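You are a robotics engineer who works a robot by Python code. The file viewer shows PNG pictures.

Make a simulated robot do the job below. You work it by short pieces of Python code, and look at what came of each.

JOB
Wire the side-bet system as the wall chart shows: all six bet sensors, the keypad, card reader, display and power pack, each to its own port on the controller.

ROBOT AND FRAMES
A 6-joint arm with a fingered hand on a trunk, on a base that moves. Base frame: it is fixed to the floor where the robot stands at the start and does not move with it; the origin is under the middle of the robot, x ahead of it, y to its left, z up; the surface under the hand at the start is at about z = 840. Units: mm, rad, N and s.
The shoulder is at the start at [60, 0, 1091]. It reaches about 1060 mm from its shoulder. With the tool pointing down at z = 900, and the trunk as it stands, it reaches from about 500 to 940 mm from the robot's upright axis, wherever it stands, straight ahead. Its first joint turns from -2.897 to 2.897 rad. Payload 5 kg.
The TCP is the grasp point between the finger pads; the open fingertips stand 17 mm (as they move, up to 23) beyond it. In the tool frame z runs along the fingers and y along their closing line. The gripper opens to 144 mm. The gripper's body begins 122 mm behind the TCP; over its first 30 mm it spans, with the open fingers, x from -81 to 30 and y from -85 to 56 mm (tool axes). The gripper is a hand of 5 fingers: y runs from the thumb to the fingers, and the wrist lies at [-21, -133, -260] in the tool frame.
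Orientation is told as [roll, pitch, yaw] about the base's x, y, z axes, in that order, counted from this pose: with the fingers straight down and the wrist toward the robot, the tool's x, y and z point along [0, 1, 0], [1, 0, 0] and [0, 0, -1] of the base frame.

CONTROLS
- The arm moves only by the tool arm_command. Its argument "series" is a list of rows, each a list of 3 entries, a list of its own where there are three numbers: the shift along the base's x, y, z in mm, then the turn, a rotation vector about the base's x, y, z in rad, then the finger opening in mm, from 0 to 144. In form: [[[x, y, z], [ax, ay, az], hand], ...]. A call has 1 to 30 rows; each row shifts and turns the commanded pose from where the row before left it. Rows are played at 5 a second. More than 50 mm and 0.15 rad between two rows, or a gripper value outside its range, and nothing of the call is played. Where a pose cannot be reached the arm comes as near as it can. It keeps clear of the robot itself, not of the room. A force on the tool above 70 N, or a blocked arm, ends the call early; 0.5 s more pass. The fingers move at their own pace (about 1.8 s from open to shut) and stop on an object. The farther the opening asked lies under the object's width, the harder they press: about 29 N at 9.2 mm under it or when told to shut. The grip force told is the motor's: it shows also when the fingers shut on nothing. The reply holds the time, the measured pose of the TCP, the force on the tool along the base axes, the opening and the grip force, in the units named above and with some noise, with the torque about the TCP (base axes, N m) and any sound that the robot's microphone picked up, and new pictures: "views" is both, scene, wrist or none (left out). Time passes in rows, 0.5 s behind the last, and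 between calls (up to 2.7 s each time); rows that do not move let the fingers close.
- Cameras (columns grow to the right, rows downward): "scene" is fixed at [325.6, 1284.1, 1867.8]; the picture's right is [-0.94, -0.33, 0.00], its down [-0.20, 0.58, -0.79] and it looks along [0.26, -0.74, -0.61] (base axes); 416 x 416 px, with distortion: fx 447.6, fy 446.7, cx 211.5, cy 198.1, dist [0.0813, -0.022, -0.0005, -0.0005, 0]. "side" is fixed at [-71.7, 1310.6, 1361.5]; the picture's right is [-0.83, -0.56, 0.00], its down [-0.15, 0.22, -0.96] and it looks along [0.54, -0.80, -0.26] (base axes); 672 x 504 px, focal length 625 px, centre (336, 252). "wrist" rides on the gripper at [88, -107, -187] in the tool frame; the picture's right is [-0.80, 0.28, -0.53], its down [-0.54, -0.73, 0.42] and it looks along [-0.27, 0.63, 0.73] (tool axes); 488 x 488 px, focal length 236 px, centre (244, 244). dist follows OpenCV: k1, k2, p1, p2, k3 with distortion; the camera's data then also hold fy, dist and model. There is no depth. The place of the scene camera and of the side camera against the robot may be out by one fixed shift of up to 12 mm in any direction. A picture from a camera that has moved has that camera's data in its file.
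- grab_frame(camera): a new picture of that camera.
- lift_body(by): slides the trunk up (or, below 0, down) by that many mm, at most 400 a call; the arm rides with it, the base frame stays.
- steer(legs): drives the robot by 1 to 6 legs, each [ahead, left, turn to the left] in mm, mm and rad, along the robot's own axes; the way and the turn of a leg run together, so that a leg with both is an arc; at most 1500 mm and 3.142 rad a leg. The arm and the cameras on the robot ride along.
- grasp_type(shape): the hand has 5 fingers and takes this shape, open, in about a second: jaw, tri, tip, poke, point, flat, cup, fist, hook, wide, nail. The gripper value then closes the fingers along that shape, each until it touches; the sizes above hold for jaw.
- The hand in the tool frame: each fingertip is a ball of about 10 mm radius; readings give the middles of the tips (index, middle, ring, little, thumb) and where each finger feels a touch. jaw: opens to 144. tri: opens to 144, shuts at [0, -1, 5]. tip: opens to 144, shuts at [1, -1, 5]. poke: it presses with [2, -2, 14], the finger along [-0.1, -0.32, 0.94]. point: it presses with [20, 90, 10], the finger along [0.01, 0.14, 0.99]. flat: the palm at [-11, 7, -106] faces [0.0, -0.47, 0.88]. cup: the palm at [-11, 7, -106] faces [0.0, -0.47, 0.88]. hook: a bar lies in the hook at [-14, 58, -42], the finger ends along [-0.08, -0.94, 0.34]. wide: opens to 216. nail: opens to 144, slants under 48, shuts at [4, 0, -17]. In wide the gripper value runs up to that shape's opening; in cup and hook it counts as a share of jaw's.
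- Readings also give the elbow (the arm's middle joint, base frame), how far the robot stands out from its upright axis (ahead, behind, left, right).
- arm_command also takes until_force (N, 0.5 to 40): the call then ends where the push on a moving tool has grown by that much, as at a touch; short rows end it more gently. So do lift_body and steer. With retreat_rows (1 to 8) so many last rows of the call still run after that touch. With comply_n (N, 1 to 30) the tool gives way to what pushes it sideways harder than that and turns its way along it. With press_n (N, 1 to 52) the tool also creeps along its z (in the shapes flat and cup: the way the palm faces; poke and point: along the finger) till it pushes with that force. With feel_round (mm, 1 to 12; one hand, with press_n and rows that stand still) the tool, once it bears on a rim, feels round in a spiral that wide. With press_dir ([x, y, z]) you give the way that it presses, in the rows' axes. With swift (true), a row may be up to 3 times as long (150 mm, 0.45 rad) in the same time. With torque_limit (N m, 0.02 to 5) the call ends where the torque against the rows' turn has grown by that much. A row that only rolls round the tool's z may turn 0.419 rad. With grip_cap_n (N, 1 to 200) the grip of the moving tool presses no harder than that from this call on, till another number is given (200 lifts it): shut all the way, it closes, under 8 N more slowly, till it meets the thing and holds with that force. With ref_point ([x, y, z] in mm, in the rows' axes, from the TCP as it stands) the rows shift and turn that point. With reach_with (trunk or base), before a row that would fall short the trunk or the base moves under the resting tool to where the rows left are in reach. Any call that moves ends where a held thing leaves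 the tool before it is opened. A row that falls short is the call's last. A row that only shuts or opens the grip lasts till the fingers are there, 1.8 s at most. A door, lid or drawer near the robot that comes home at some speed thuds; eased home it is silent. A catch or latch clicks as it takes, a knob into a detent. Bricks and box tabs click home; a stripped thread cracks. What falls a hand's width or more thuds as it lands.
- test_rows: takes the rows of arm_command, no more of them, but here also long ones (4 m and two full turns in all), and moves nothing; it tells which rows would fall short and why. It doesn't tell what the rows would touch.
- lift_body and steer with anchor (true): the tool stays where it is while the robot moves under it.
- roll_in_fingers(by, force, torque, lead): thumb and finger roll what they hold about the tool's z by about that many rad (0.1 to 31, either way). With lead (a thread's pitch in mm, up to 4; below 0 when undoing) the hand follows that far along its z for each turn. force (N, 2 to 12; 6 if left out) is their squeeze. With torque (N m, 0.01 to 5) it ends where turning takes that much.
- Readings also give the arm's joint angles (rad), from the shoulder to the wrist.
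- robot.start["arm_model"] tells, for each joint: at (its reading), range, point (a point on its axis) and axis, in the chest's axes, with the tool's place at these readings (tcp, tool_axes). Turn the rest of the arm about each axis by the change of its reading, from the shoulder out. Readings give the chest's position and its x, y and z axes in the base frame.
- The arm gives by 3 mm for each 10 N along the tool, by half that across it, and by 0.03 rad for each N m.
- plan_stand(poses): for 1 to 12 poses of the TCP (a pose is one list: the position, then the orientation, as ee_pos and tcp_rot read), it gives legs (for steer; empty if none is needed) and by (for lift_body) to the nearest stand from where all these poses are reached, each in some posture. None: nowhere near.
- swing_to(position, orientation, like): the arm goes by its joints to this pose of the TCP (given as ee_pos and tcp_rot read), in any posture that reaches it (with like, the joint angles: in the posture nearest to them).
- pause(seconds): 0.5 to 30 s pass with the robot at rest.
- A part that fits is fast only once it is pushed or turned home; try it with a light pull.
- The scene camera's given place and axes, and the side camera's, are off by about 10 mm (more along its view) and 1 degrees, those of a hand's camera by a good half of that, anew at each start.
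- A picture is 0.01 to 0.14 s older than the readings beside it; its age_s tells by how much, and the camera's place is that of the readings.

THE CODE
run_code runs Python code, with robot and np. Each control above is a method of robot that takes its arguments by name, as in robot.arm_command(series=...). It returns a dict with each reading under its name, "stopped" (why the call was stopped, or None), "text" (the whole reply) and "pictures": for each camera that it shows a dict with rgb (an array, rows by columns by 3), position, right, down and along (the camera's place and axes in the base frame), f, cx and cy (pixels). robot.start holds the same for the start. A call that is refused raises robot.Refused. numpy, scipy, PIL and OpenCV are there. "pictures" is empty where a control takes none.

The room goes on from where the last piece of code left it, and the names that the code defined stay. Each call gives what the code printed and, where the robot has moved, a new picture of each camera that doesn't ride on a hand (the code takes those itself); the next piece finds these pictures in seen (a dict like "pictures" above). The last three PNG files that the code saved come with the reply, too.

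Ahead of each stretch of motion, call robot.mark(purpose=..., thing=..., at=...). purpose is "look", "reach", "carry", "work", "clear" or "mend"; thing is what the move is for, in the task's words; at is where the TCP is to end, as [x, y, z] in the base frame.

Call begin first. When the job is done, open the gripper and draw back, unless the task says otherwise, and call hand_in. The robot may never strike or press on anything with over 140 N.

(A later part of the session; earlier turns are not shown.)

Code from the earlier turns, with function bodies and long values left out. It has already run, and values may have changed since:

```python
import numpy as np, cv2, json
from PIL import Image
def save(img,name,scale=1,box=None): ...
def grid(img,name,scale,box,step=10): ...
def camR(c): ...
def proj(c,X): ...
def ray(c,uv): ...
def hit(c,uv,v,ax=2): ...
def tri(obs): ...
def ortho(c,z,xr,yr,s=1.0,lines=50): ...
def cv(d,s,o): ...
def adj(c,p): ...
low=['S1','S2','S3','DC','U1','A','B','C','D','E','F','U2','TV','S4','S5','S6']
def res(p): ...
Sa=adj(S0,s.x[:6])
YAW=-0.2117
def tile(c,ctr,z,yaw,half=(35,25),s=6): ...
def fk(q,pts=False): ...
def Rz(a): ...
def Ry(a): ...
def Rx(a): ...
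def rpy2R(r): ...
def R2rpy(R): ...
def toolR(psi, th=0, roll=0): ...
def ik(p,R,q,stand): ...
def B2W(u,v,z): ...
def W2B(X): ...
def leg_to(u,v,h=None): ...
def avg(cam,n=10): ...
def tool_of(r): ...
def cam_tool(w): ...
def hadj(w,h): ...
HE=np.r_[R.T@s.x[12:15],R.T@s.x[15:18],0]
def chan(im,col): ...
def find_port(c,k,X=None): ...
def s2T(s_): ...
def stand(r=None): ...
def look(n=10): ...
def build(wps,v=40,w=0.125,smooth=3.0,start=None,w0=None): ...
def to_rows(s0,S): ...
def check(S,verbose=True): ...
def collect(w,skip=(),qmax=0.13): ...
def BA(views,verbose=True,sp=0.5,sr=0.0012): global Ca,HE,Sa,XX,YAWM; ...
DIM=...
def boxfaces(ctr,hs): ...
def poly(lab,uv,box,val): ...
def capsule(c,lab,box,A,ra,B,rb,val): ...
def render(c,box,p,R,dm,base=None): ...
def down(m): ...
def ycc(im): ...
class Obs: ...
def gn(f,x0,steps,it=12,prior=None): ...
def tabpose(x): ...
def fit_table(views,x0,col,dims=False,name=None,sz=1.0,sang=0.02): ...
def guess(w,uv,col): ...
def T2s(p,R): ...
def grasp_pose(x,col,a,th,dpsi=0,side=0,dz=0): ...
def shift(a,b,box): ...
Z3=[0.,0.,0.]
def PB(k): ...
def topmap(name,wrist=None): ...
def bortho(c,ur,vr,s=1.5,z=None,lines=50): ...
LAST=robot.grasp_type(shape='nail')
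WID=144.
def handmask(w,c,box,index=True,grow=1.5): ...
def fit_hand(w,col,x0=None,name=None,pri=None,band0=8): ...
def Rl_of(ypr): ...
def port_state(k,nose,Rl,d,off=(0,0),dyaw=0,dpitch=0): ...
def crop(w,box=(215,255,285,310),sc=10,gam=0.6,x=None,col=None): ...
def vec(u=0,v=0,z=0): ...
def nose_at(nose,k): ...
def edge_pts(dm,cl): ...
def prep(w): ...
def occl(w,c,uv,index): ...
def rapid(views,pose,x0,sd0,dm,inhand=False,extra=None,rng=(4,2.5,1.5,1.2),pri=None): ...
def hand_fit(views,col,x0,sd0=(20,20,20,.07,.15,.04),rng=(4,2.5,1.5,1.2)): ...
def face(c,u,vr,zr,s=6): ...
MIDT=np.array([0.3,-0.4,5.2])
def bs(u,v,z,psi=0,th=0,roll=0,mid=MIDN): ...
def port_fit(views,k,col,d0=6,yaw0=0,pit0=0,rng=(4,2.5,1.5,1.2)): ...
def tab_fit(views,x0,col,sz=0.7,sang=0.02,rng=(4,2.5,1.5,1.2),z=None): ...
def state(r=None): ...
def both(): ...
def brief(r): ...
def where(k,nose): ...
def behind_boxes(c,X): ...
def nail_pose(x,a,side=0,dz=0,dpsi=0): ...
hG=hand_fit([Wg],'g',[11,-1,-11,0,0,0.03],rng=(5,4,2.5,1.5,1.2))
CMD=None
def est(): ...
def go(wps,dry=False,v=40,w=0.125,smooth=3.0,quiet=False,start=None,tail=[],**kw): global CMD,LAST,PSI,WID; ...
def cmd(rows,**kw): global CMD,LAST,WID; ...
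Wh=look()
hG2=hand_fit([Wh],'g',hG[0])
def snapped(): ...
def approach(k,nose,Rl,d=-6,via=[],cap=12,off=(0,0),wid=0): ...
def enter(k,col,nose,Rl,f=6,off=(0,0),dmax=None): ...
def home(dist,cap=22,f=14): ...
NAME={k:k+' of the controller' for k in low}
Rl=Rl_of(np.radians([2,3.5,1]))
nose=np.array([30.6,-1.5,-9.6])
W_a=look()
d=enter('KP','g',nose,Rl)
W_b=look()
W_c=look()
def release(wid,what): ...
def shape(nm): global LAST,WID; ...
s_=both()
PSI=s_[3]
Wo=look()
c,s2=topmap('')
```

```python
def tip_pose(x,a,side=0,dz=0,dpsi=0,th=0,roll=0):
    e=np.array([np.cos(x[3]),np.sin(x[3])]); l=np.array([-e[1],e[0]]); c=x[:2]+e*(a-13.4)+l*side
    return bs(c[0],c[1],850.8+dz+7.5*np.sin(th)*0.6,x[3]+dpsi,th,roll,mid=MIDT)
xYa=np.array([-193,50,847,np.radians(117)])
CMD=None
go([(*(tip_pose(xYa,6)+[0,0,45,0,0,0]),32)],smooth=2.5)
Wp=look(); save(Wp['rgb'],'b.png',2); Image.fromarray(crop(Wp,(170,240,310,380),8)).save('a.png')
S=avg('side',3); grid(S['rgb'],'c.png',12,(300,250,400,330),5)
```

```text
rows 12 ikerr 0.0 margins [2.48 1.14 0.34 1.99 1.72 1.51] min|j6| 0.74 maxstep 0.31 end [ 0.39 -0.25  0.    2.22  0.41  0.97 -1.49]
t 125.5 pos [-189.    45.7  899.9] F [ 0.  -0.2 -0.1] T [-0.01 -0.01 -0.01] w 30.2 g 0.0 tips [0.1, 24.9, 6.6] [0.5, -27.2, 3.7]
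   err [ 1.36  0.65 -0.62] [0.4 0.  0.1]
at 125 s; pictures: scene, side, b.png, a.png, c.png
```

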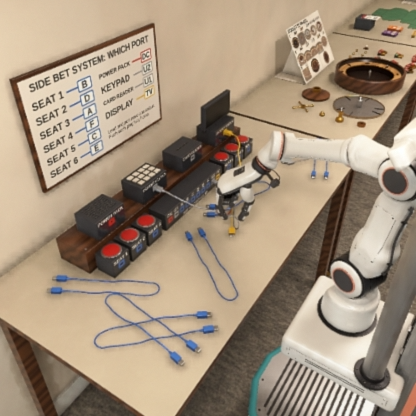

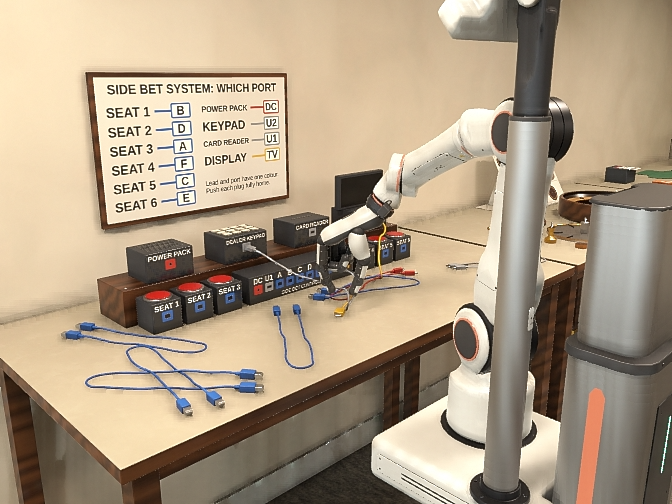

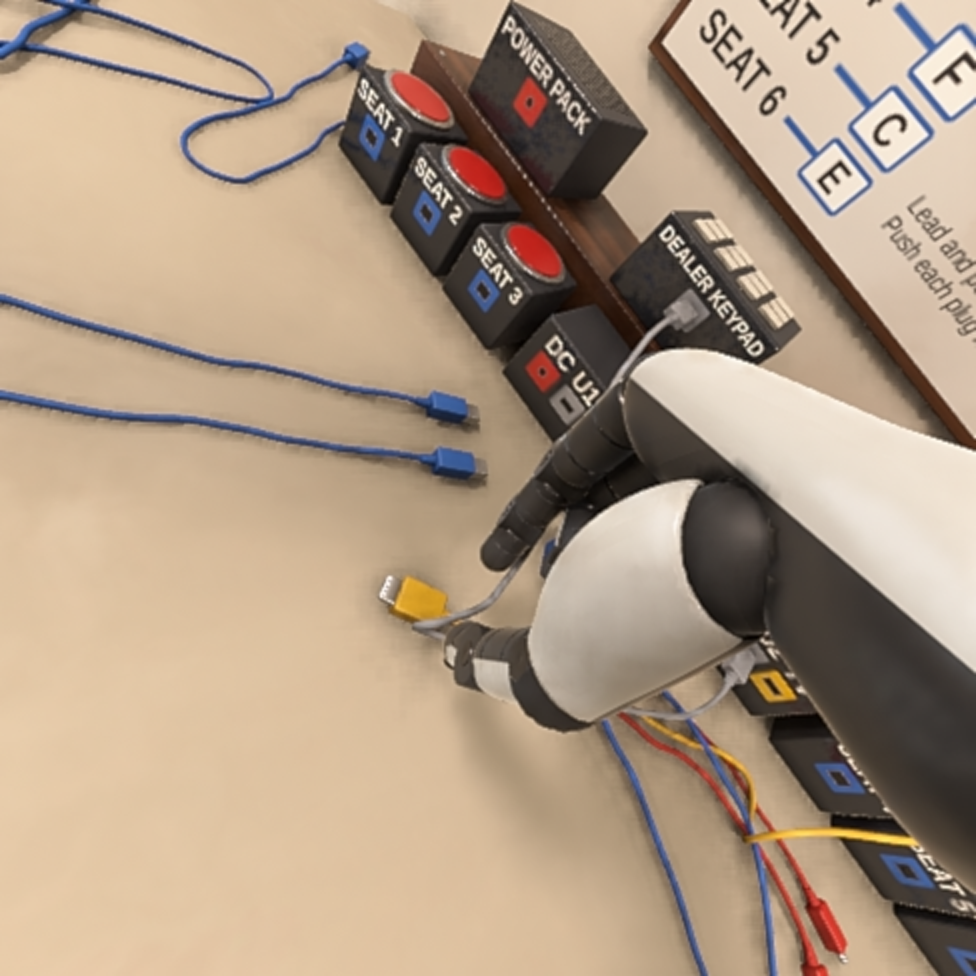

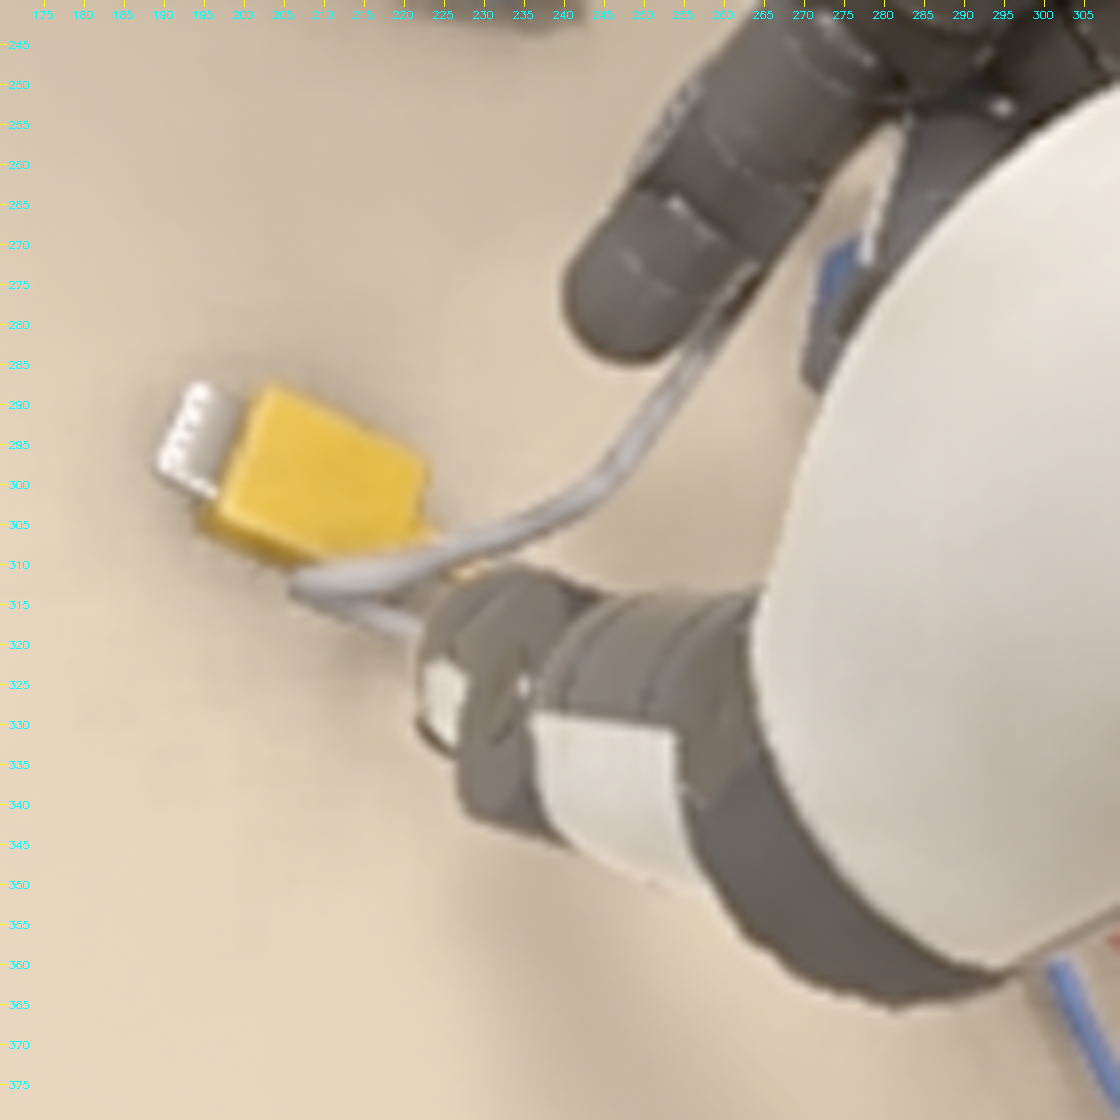

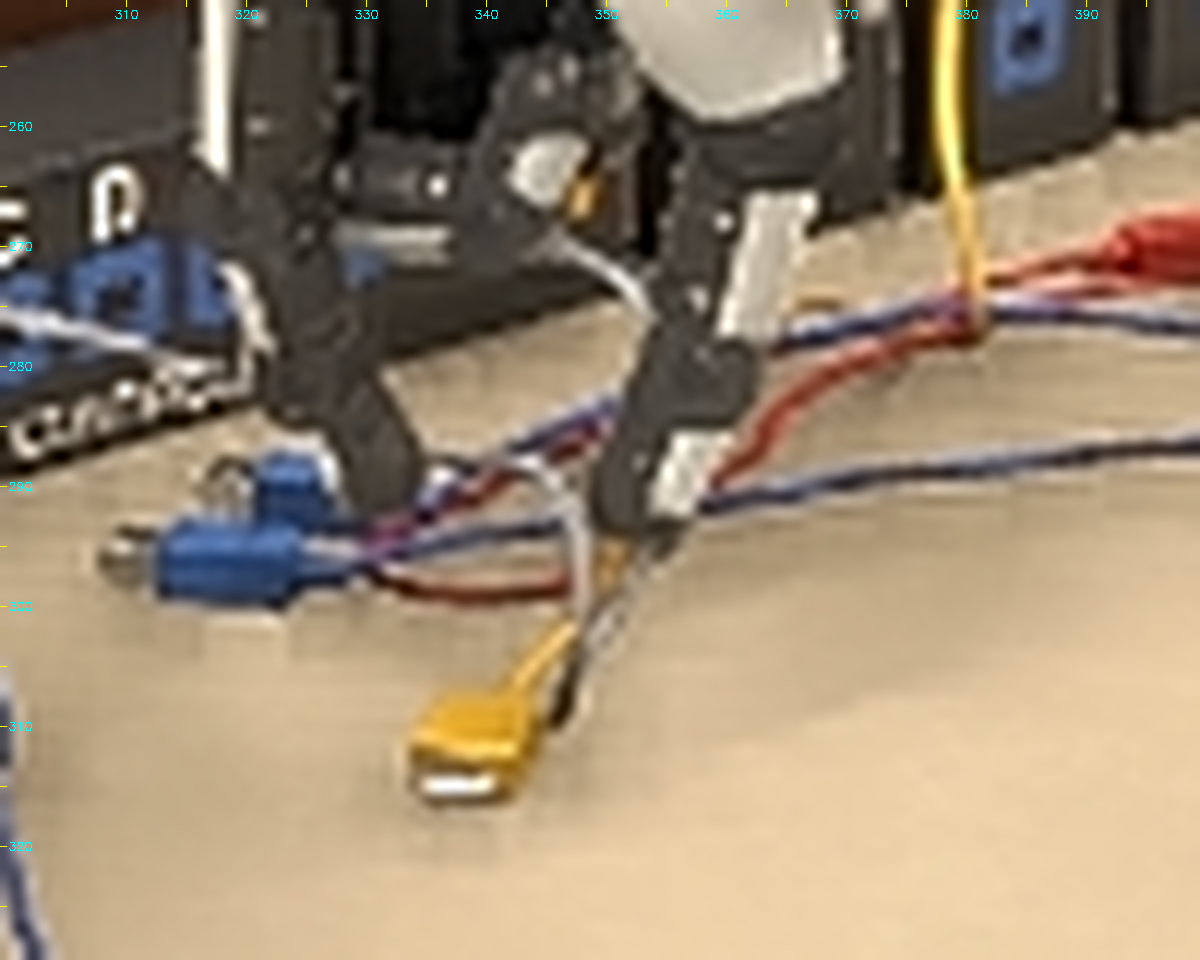

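```python
g=guess(Wp,(209,299),'y'); xYa,i1=tab_fit([Wp],(g[0],g[1],np.radians(117)),'y',sz=0.3)
pp,pR=tabpose(xYa); c=hadj(Wp,HE)
for uv in((206,313),(215,316),(222,319)): print(pR.T@(hit(c,uv,844)-pp))
print(pR.T@(tri([(c,np.array([228,308.])),(Sa,np.array([347.5,293.]))])[0]-pp))
g=tip_pose(xYa,6.5); g0=tip_pose(xYa,29)
go([(*(g0+[0,0,30,0,0,0]),31,15),(*(g0+[0,0,1.5,0,0,0]),31,10),(*(g0+[0,0,1.5,0,0,0]),31,10),(*(g+[0,0,1,0,0,0]),31,6)],smooth=1.3)
Wq=look(); Image.fromarray(crop(Wq,(190,240,300,350),9)).save('a.png')
S=avg('side',3); grid(S['rgb'],'c.png',12,(300,250,400,330),5)
x,i1=tab_fit([Wq],xYa[[0,1,3]],'y',sz=0.3); Image.fromarray(i1).save('b.png')
```

```text
y table [-193.63   56.57  847.1 ] psi 122.6 p/r [ 0.5 -0.2] sd [0.2  0.15 0.3 ] c 0.21 123
[-2.34 12.24 -3.07]
[-13.51  11.3   -3.18]
[-22.67  11.24  -3.26]
[-5.96 17.27 44.05]
rows 11 ikerr 0.0 margins [2.48 1.2  0.25 2.35 1.89 1.33] min|j6| 0.91 maxstep 0.03 end [ 0.38 -0.18  0.    2.27  0.51  0.93 -1.68]
t 128.1 pos [-189.4   50.7  858.9] F [0.1 0.8 3.9] T [ 0.07 -0.09  0.04] w 29.2 g 0.1 tips [0.1, 24.9, 6.6] [0.5, -27.2, 3.7]
   > touch: [[4.0, 26.7, 18.1], -, -, -, -]
   err [ 0.03 -0.88  1.64] [0.1 0.1 0.1]
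y table [-195.2    56.72  847.19] psi 121.0 p/r [ 0.7 -0.6] sd [0.23 0.13 0.29] c 0.26 124
at 128 s; pictures: scene, side, a.png, c.png, b.png
```

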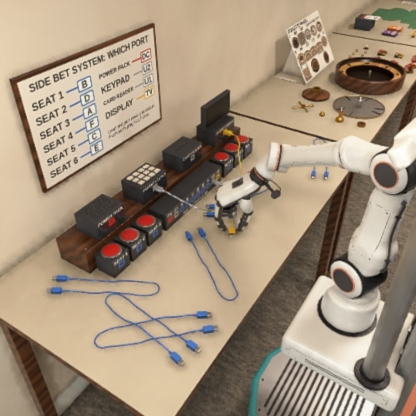

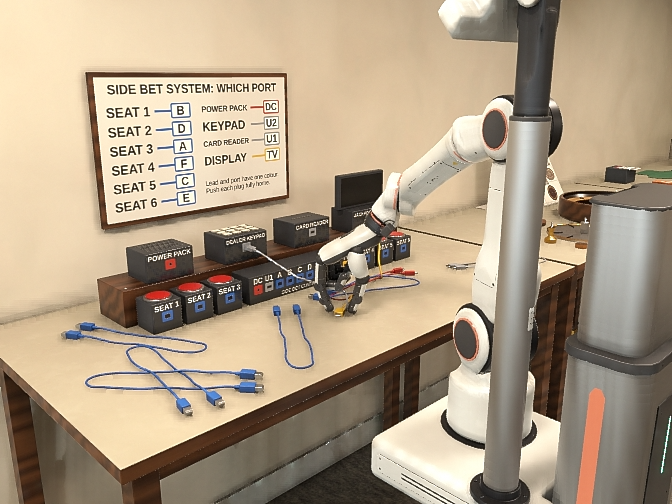

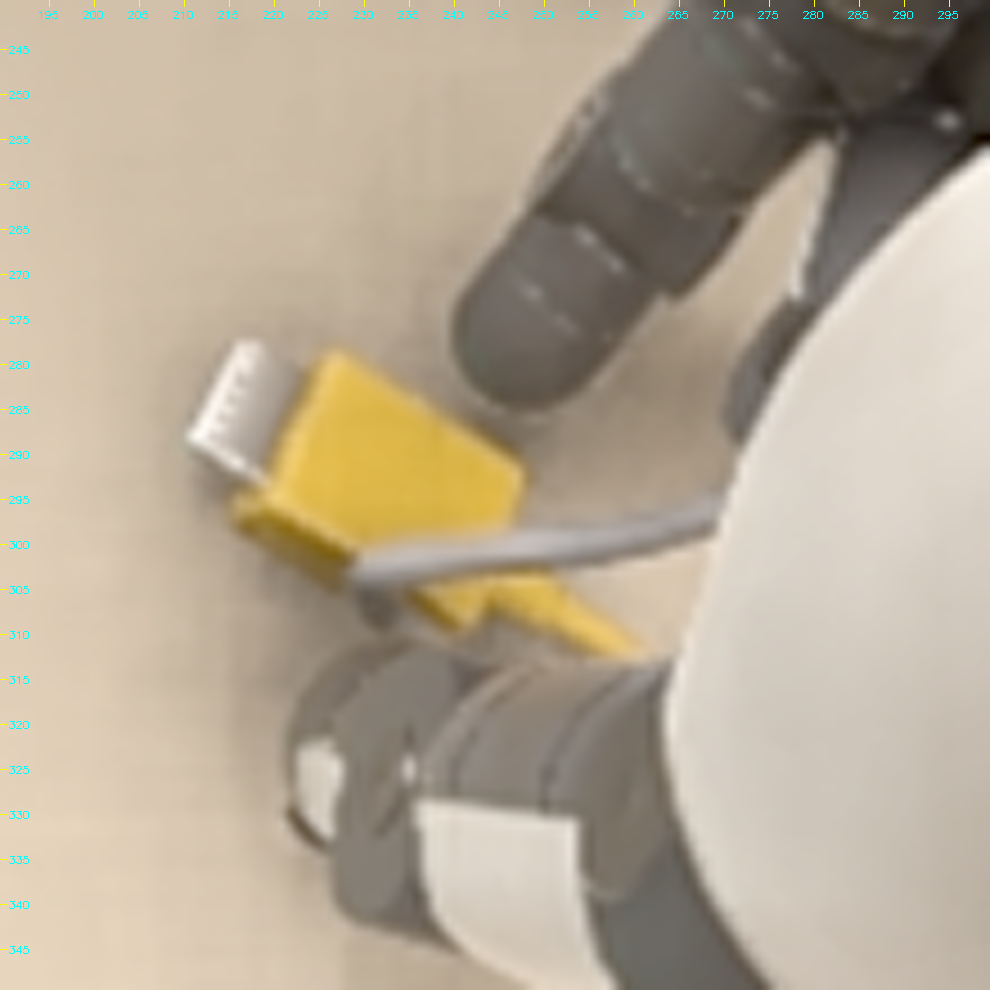

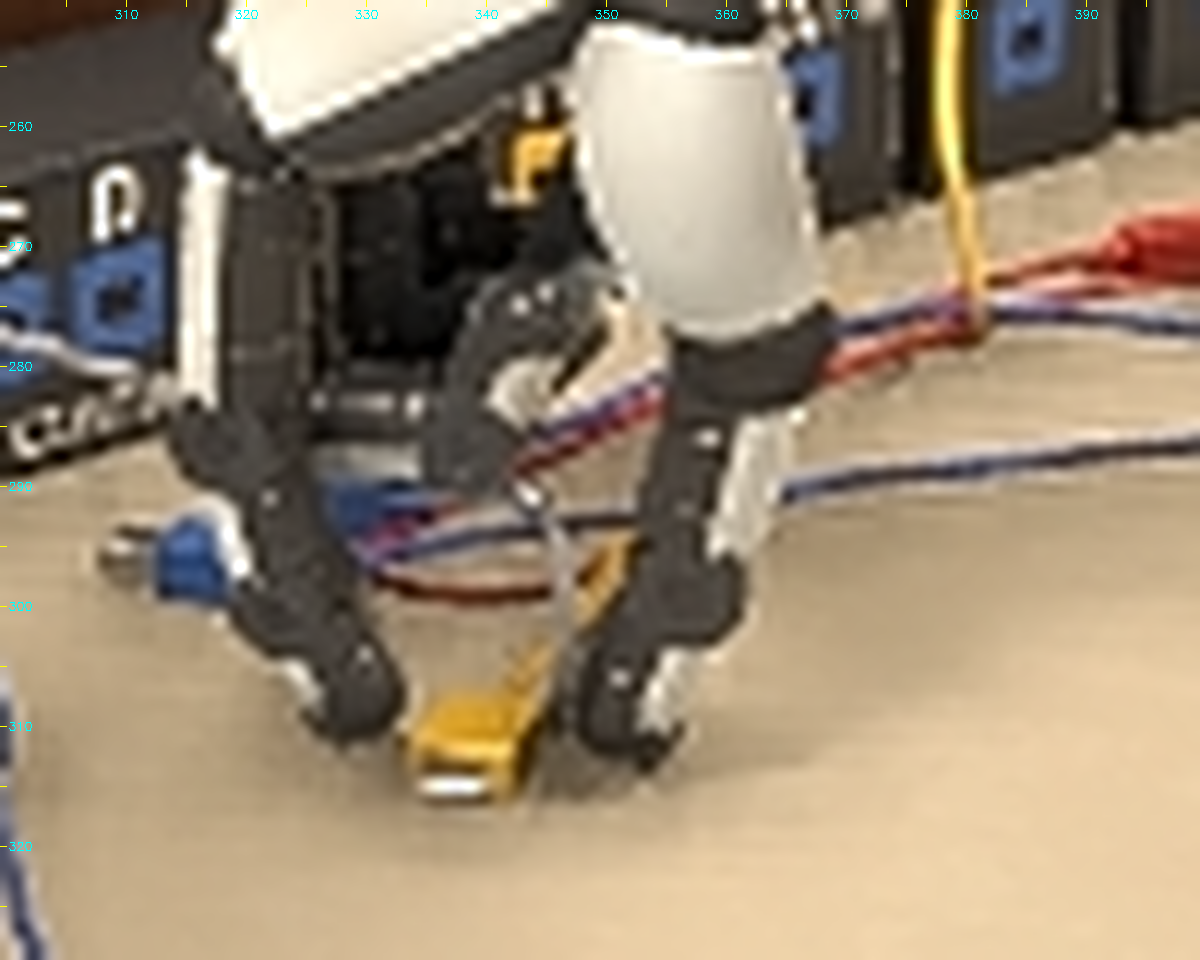

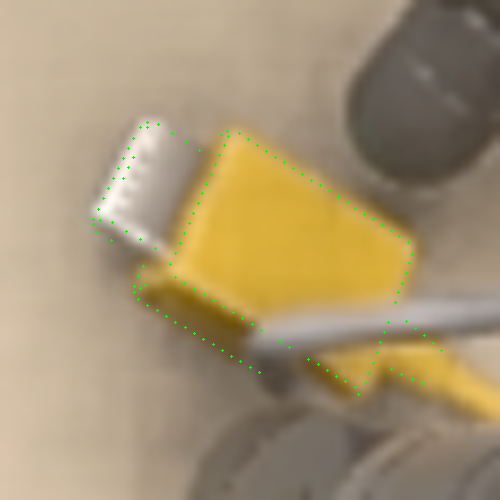

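```python
xYa=x; e=np.array([np.cos(xYa[3]),np.sin(xYa[3])])
g1=tip_pose(xYa,21,dz=1.9,roll=-0.035); print(g1,both())
go([(*g1,29,7)],smooth=1,tail=[[Z3,Z3,0.]],grip_cap_n=5)
Wq2=look()
g2=g1+np.r_[e*24,0.3,0,0,0]
go([(*g2,0,8)],smooth=1,tail=[[Z3,Z3,27.]])
Wq3=look(); x2,i1=tab_fit([Wq3],np.r_[xYa[:2]+e*24,xYa[3]],'y',sz=0.3)
Image.fromarray(np.hstack([crop(w,(205,250,300,340),7) for w in (Wq2,Wq3)])).save('a.png'); Image.fromarray(i1).save('b.png')
```

```text
[-198.78   63.09  857.91    2.11    0.     -0.04] [-189.39   49.84  858.64    2.14    0.      0.  ]
rows 4 ikerr 0.0 margins [2.48 1.23 0.23 2.29 1.94 1.33] min|j6| 0.89 maxstep 0.02 end [ 0.38 -0.24  0.    2.34  0.57  0.89 -1.67]
t 133.8 pos [-199.5   64.8  859.4] F [-0.8 -1.7  4.1] T [-0.06  0.11  0.04] w 15.6 g 5.2 tips [1.1, 19.0, 5.4] [0.0, -20.3, 5.1]
   > touch: [[0.0, 11.2, 5.7], -, -, -, [3.8, -22.0, 15.5]]
   err [0.07 0.81 1.97] [0.2 0.1 0.1]
rows 4 ikerr 0.0 margins [2.49 1.17 0.18 2.3  1.97 1.34] min|j6| 0.87 maxstep 0.02 end [ 0.33 -0.3   0.    2.38  0.56  0.87 -1.62]
t 135.7 pos [-212.    83.1  858.1] F [1.5 0.  4.5] T [-0.08  0.08 -0.01] w 27.5 g 0.0 tips [0.8, 23.5, 6.5] [-0.3, -24.0, 4.4]
   > touch: [-, -, -, -, [6.3, -29.2, 17.5]]
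   err [-0.4  -1.58 -0.07] [ 0.3 -0.1  0.3]
y table [-207.48   75.85  847.  ] psi 129.2 p/r [0. 0.] sd [0.57 0.38 0.3 ] c 0.07 41
at 136 s; pictures: scene, side, a.png, b.png
```

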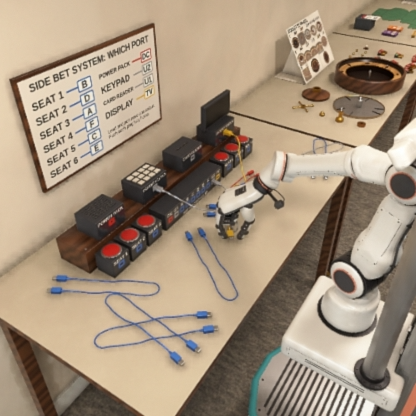

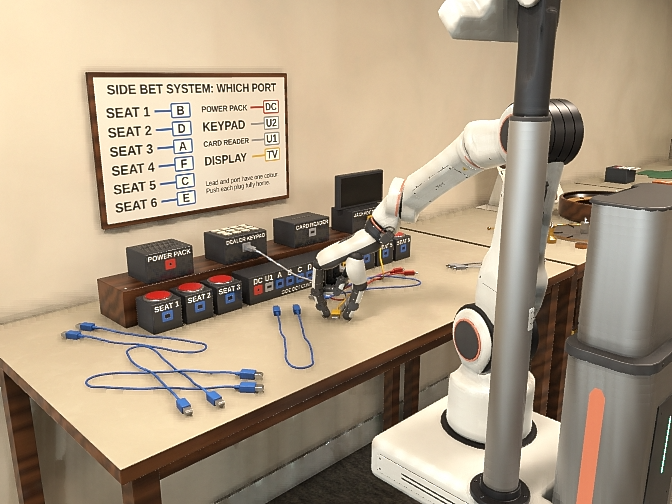

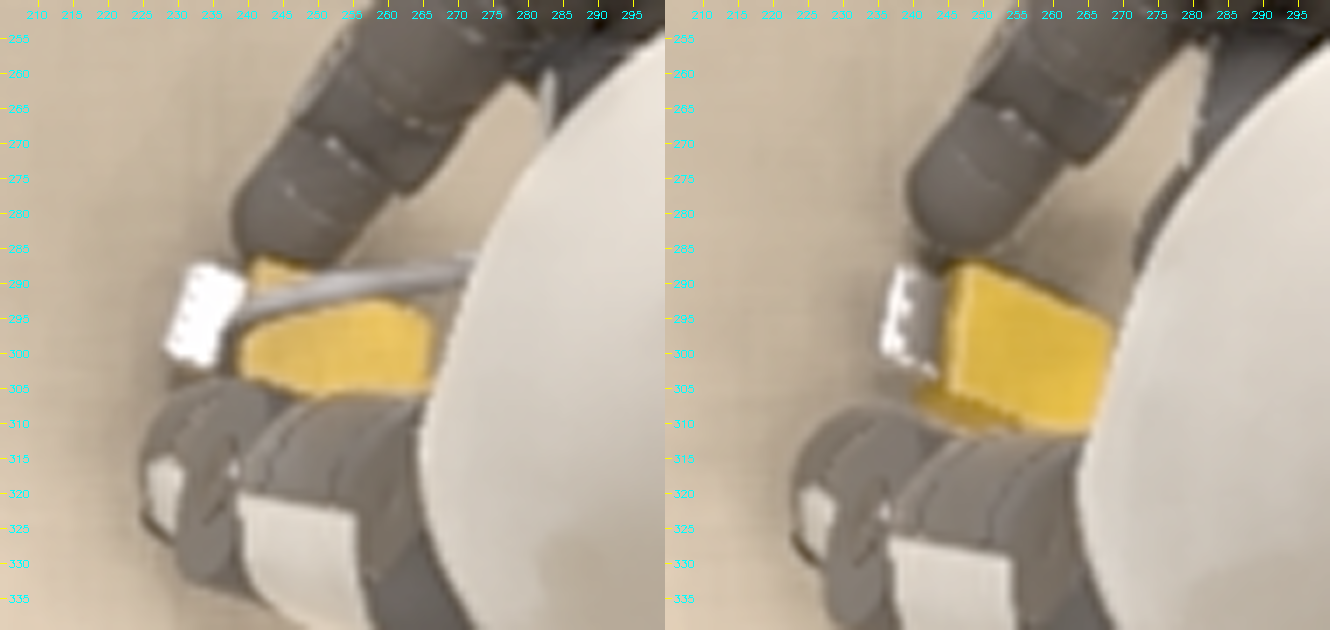

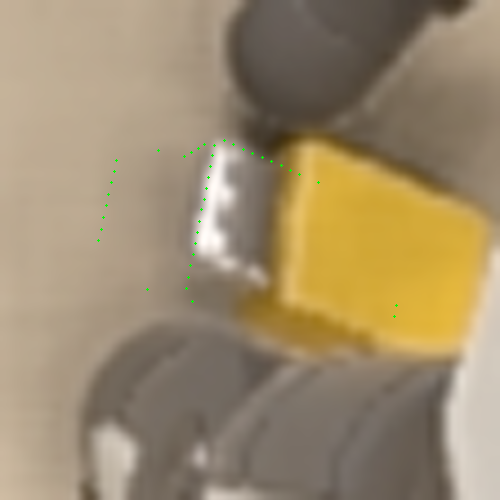

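```python
g=guess(Wq3,(256,300),'y'); x2,i1=tab_fit([Wq3],(g[0],g[1],np.radians(125)),'y',sz=0.5,sang=0.1)
Image.fromarray(i1).save('a.png'); save(Wq3['rgb'],'b.png',2)
S=avg('side',3); grid(S['rgb'],'c.png',12,(290,250,400,335),5)
```

```text
y table [-196.     69.94  846.98] psi 129.2 p/r [ 1.3 -0.2] sd [0.48 0.28 0.5 ] c 0.1 70
at 136 s; pictures: a.png, b.png, c.png
```

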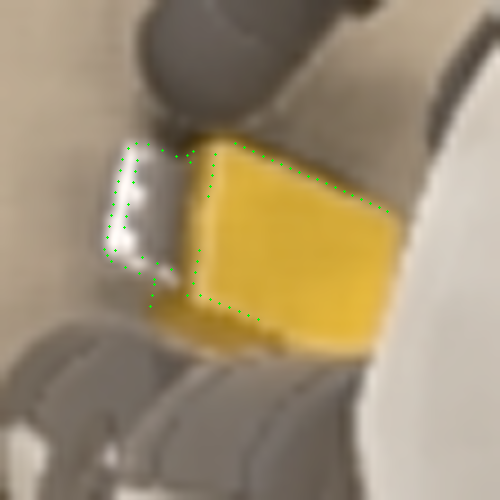

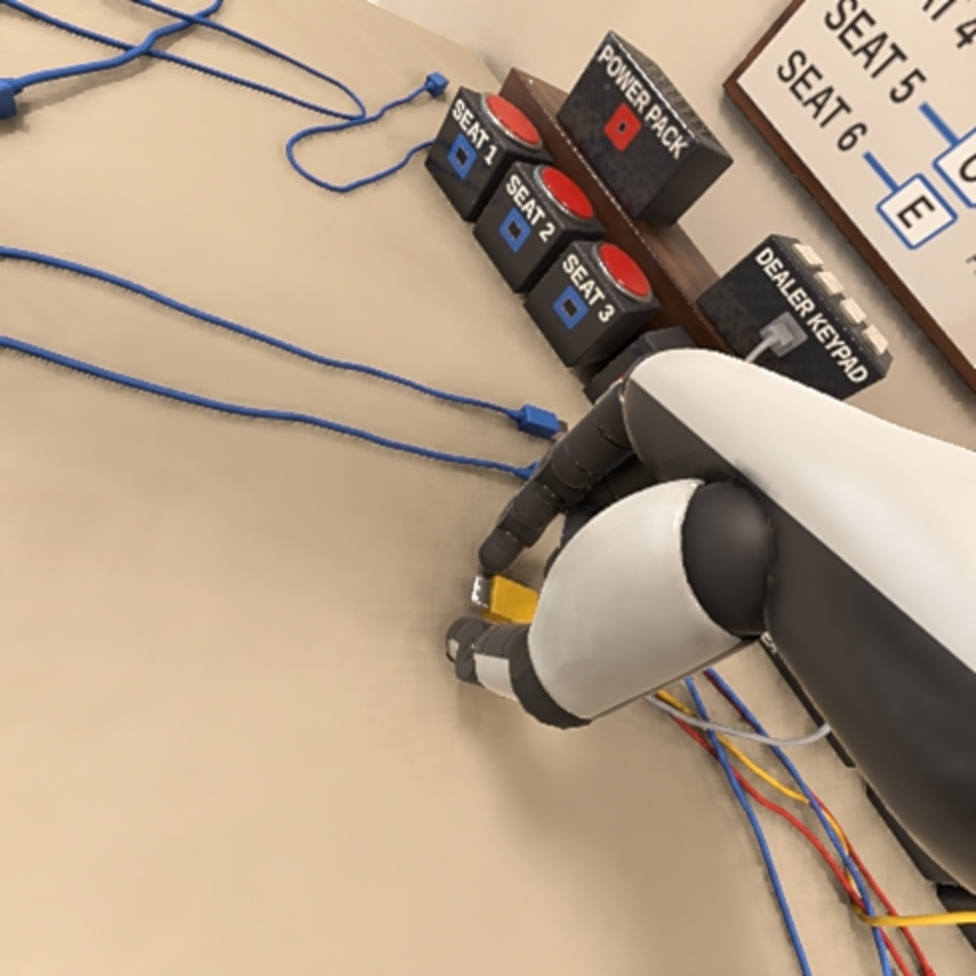

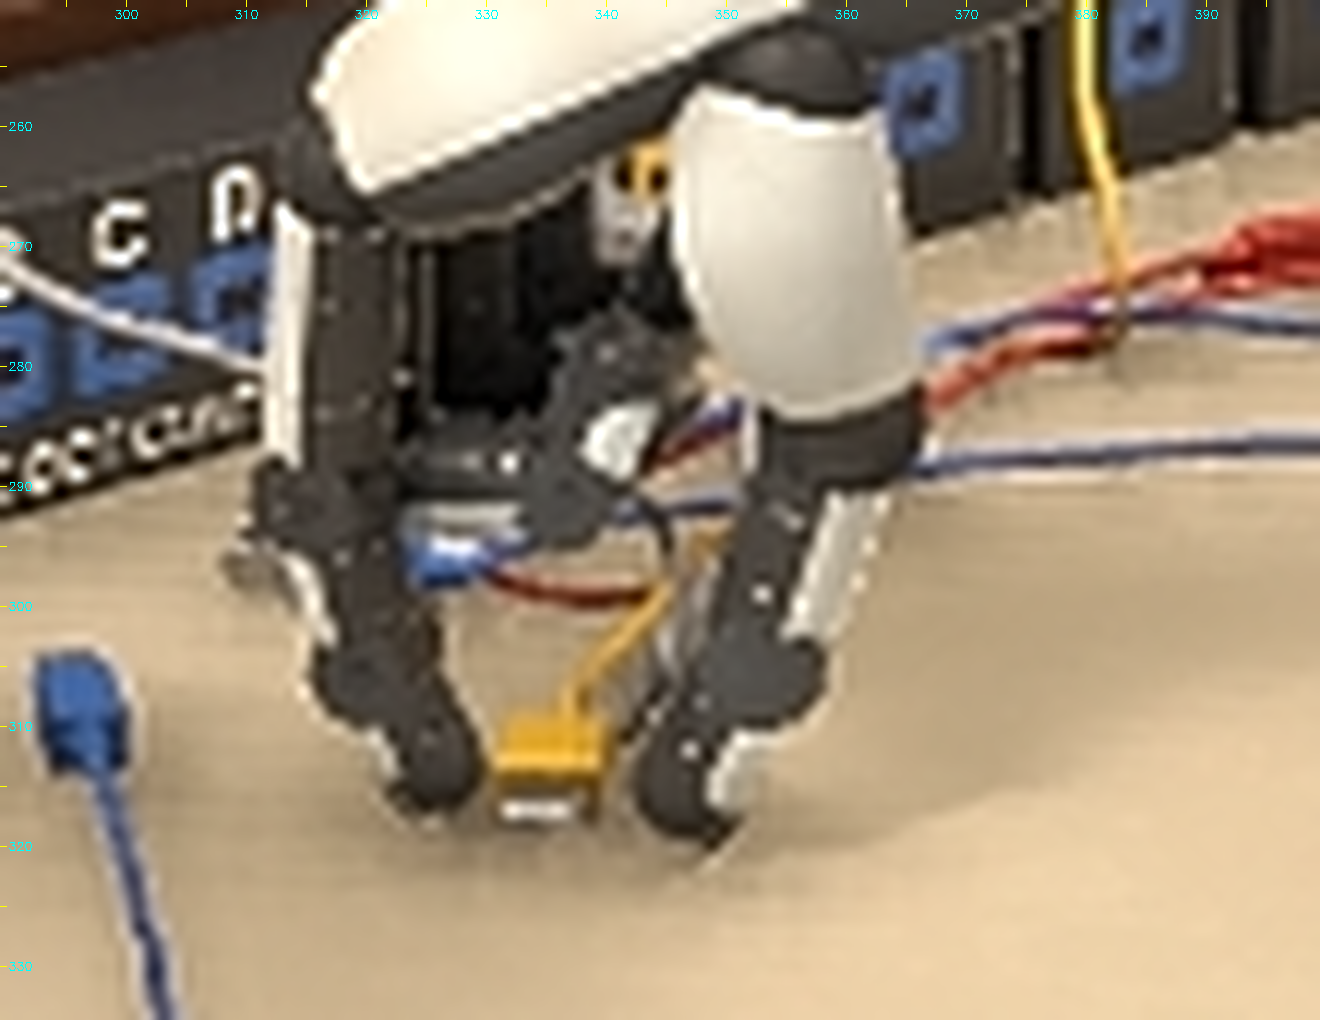

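```python
g=tip_pose(x2,6,dz=3.6,roll=-0.03,side=0.8,dpsi=-0.03)
CMD=None
go([(*(both()+[0,0,1,0,0,0]),30,3),(*g,30,8)],smooth=1)
Wq4=look(); x3,i1=tab_fit([Wq4],x2[[0,1,3]],'y',sz=0.5,sang=0.1)
Image.fromarray(np.hstack([i1,crop(Wq4,(205,260,290,331),7)[:500] if 0 else cv2.resize(crop(Wq4,(205,255,290,340),7),(500,500))])).save('a.png')
S=avg('side',3); grid(S['rgb'],'c.png',12,(290,250,400,335),5)
```

```text
rows 5 ikerr 0.0 margins [2.48 1.18 0.19 2.31 1.88 1.21] min|j6| 0.88 maxstep 0.05 end [ 0.39 -0.18  0.    2.27  0.55  0.99 -1.8 ]
t 137.2 pos [-192.6   66.3  859. ] F [-1.2 -0.6  1.8] T [-0.04  0.08  0.02] w 27.0 g 0.0 tips [0.1, 24.9, 6.2] [0.0, -27.3, 4.5]
   > touch: [-, -, -, -, [4.8, -32.0, 17.0]]
   err [-0.61  2.15 -0.49] [-0.5  0.5 -0.4]
y table [-196.19   70.4   847.16] psi 123.6 p/r [ 5.2 -0.3] sd [0.41 0.21 0.48] c 0.16 80
at 137 s; pictures: scene, side, a.png, c.png
```

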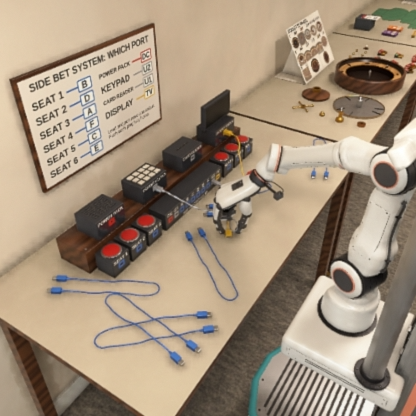

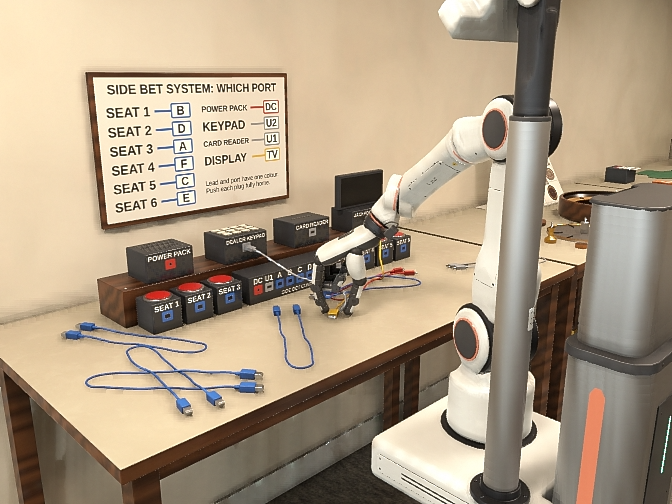

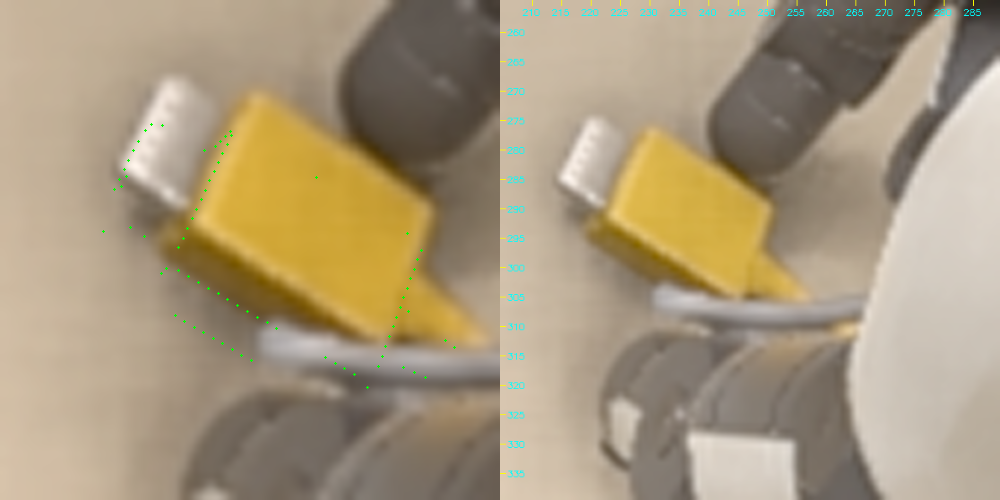

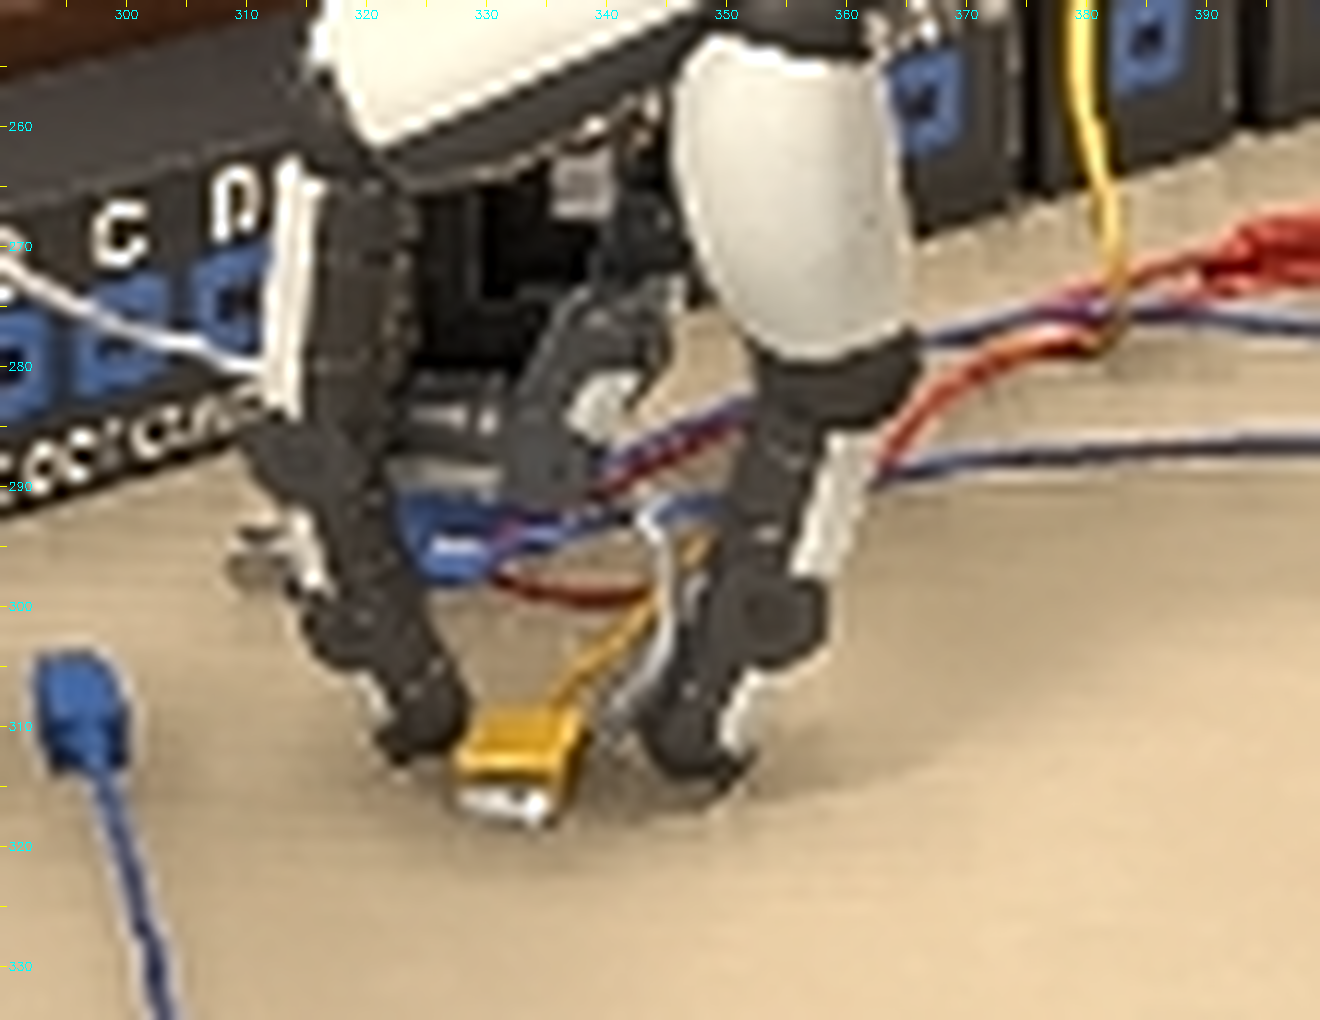

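```python
g=guess(Wq4,(235.5,291),'y'); x3,i1=tab_fit([Wq4],(g[0],g[1],np.radians(118)),'y',sz=0.3,sang=0.02)
tp=lambda a,side,dz: tip_pose(x3,a,side=side,dz=dz,roll=-0.025)
CMD=None
go([(*tp(22,2,18),30,9),(*tp(24,-22,17),30,10),(*tp(10,-24,16),30,8),(*tp(9,4,16),30,8),(*tp(7,1.5,9),29,6),(*tp(5.5,0,2.6),28,4)],smooth=1.2)
Wq5=look(); x4,i2=tab_fit([Wq5],x3[[0,1,3]],'y',sz=0.3,sang=0.02)
Image.fromarray(np.hstack([i1,i2,cv2.resize(crop(Wq5,(205,255,290,340),7),(500,500))])).save('a.png')
S=avg('side',3); grid(S['rgb'],'c.png',12,(290,250,400,335),5)
```

```text
y table [-192.08   73.56  847.18] psi 124.6 p/r [ 0.8 -0.5] sd [0.25 0.14 0.29] c 0.21 120
rows 15 ikerr 0.0 margins [2.48 1.22 0.27 2.31 1.88 1.23] min|j6| 0.9 maxstep 0.05 end [ 0.36 -0.19  0.    2.28  0.55  0.93 -1.71]
t 140.4 pos [-188.2   67.7  858.5] F [-0.1  0.9  4.8] T [ 0.02 -0.09  0.02] w 29.4 g 0.1 tips [-0.4, 22.9, 6.0] [-0.3, -25.7, 4.1]
   err [ 0.02 -0.22  0.31] [ 0.2 -0.1 -0.1]
y table [-192.31   72.02  847.18] psi 122.4 p/r [ 0.9 -0.6] sd [0.24 0.13 0.29] c 0.17 107
at 140 s; pictures: scene, side, a.png, c.png
```

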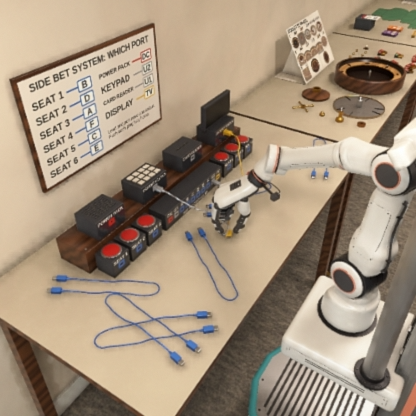

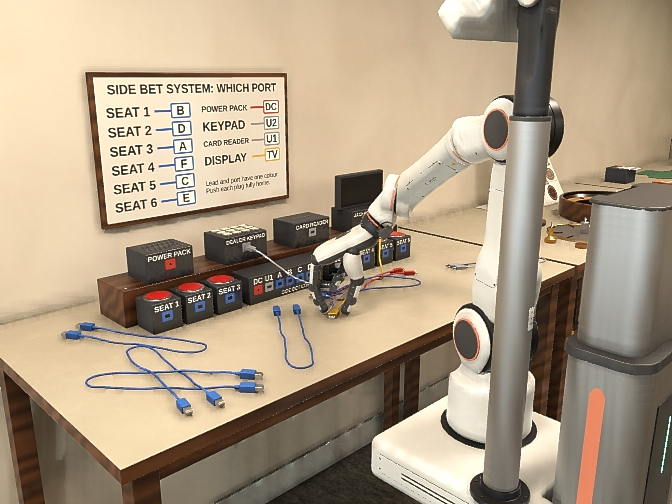

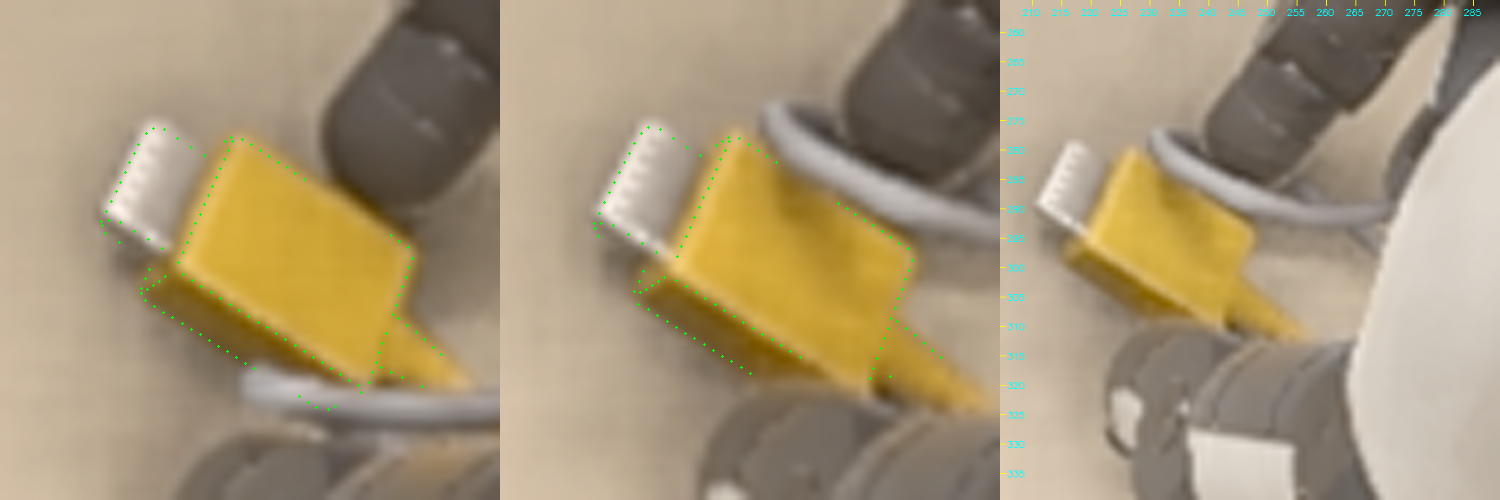

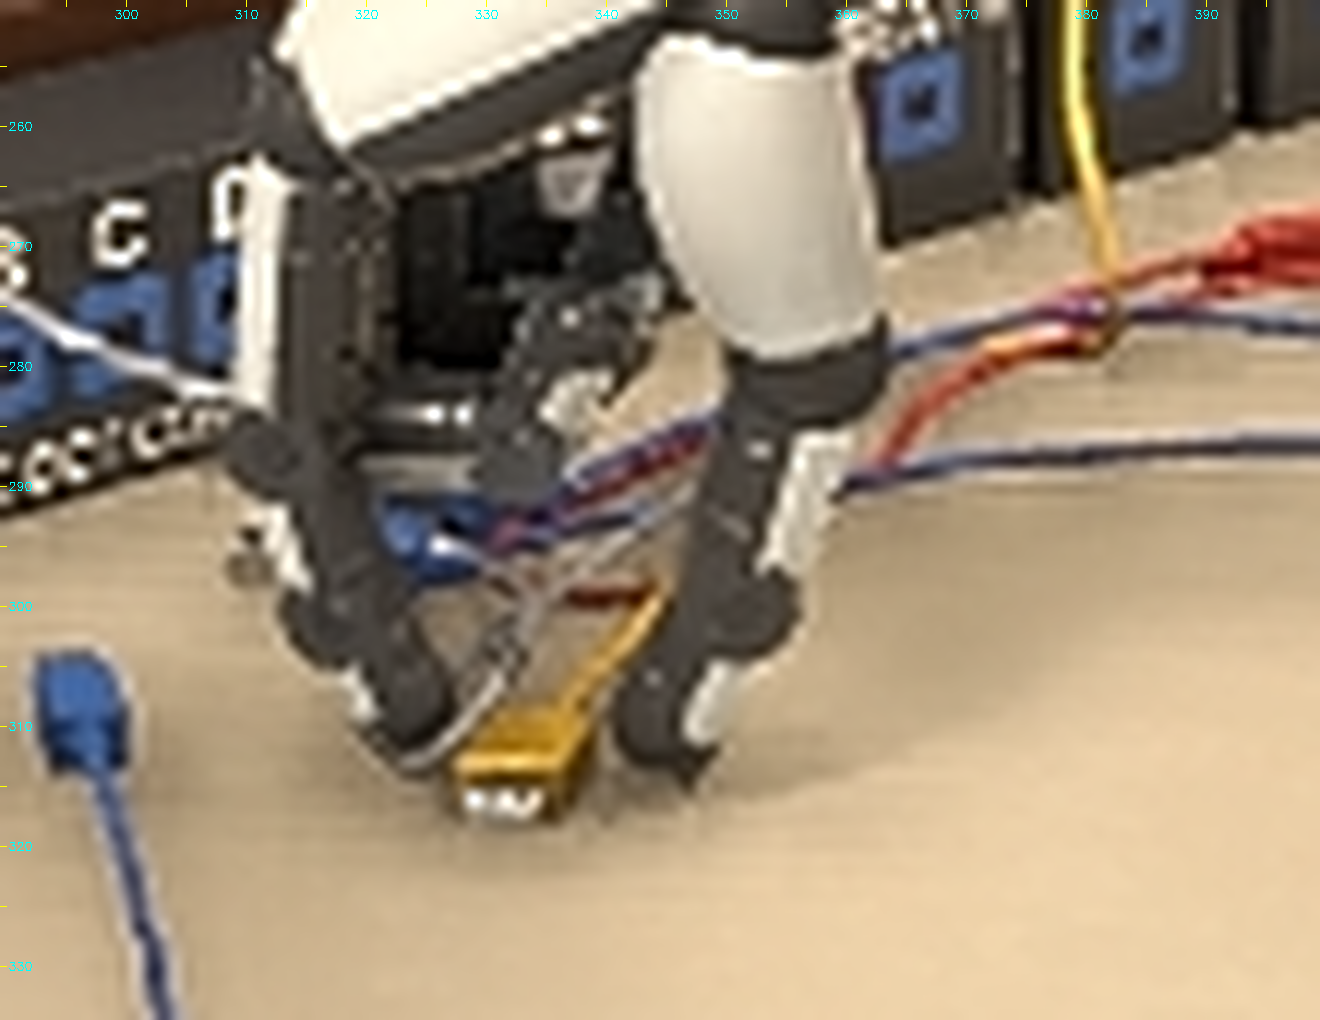

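```python
cmd([[Z3,Z3,0.]],grip_cap_n=5)
s_=both(); l=np.array([-np.sin(s_[3]),np.cos(s_[3])]); e=np.array([np.cos(s_[3]),np.sin(s_[3])])
s1=s_+np.r_[l*50+e*6,0.5,0,0,0]
go([(*(s_+[0,0,1.5,0,0,0]),0,3),(*s1,0,12)],smooth=1.5,tail=[[Z3,Z3,32.]])
go([(*(s1+np.r_[e*4,32,0,0,0]),32,12)],smooth=1.5)
Wq6=look(); save(Wq6['rgb'],'b.png',2)
S=avg('side',3); grid(S['rgb'],'c.png',12,(300,255,410,340),5)
```

```text
t 141.9 pos [-186.3   67.7  858.3] F [1.6 2.3 5.3] T [ 0.11 -0.09 -0.01] w 14.5 g 4.7 tips [0.8, 19.3, 6.1] [0.8, -19.3, 4.4]
   > mean force: [1.52, 0.86, 4.88]
   > touch: [[0.0, 11.5, 8.6], -, -, -, [1.5, -10.0, 7.6]]
rows 7 ikerr 0.0 margins [2.38 1.19 0.2  2.31 1.84 1.16] min|j6| 0.93 maxstep 0.03 end [ 0.48 -0.28  0.    2.36  0.53  1.03 -1.84]
t 144.3 pos [-230.7   43.1  858.7] F [ 0.  -0.5  3.4] T [ 0.05 -0.09 -0.04] w 35.6 g 0.1 tips [-0.3, 26.9, 3.9] [0.2, -27.6, 5.1]
   err [-0.33 -1.35 -0.71] [ 0.1 -0.   0.3]
rows 5 ikerr 0.0 margins [2.38 1.14 0.21 2.34 1.76 1.17] min|j6| 1.03 maxstep 0.02 end [ 0.47 -0.33  0.    2.32  0.45  1.1  -1.77]
t 145.8 pos [-233.5   45.7  889.2] F [0.7 0.6 1.1] T [0.01 0.   0.  ] w 35.3 g 0.1 tips [-0.1, 26.4, 6.0] [-0.4, -28.5, 4.1]
   err [ 0.32 -1.24 -2.33] [ 0.1 -0.   0.3]
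at 146 s; pictures: scene, side, b.png, c.png
```

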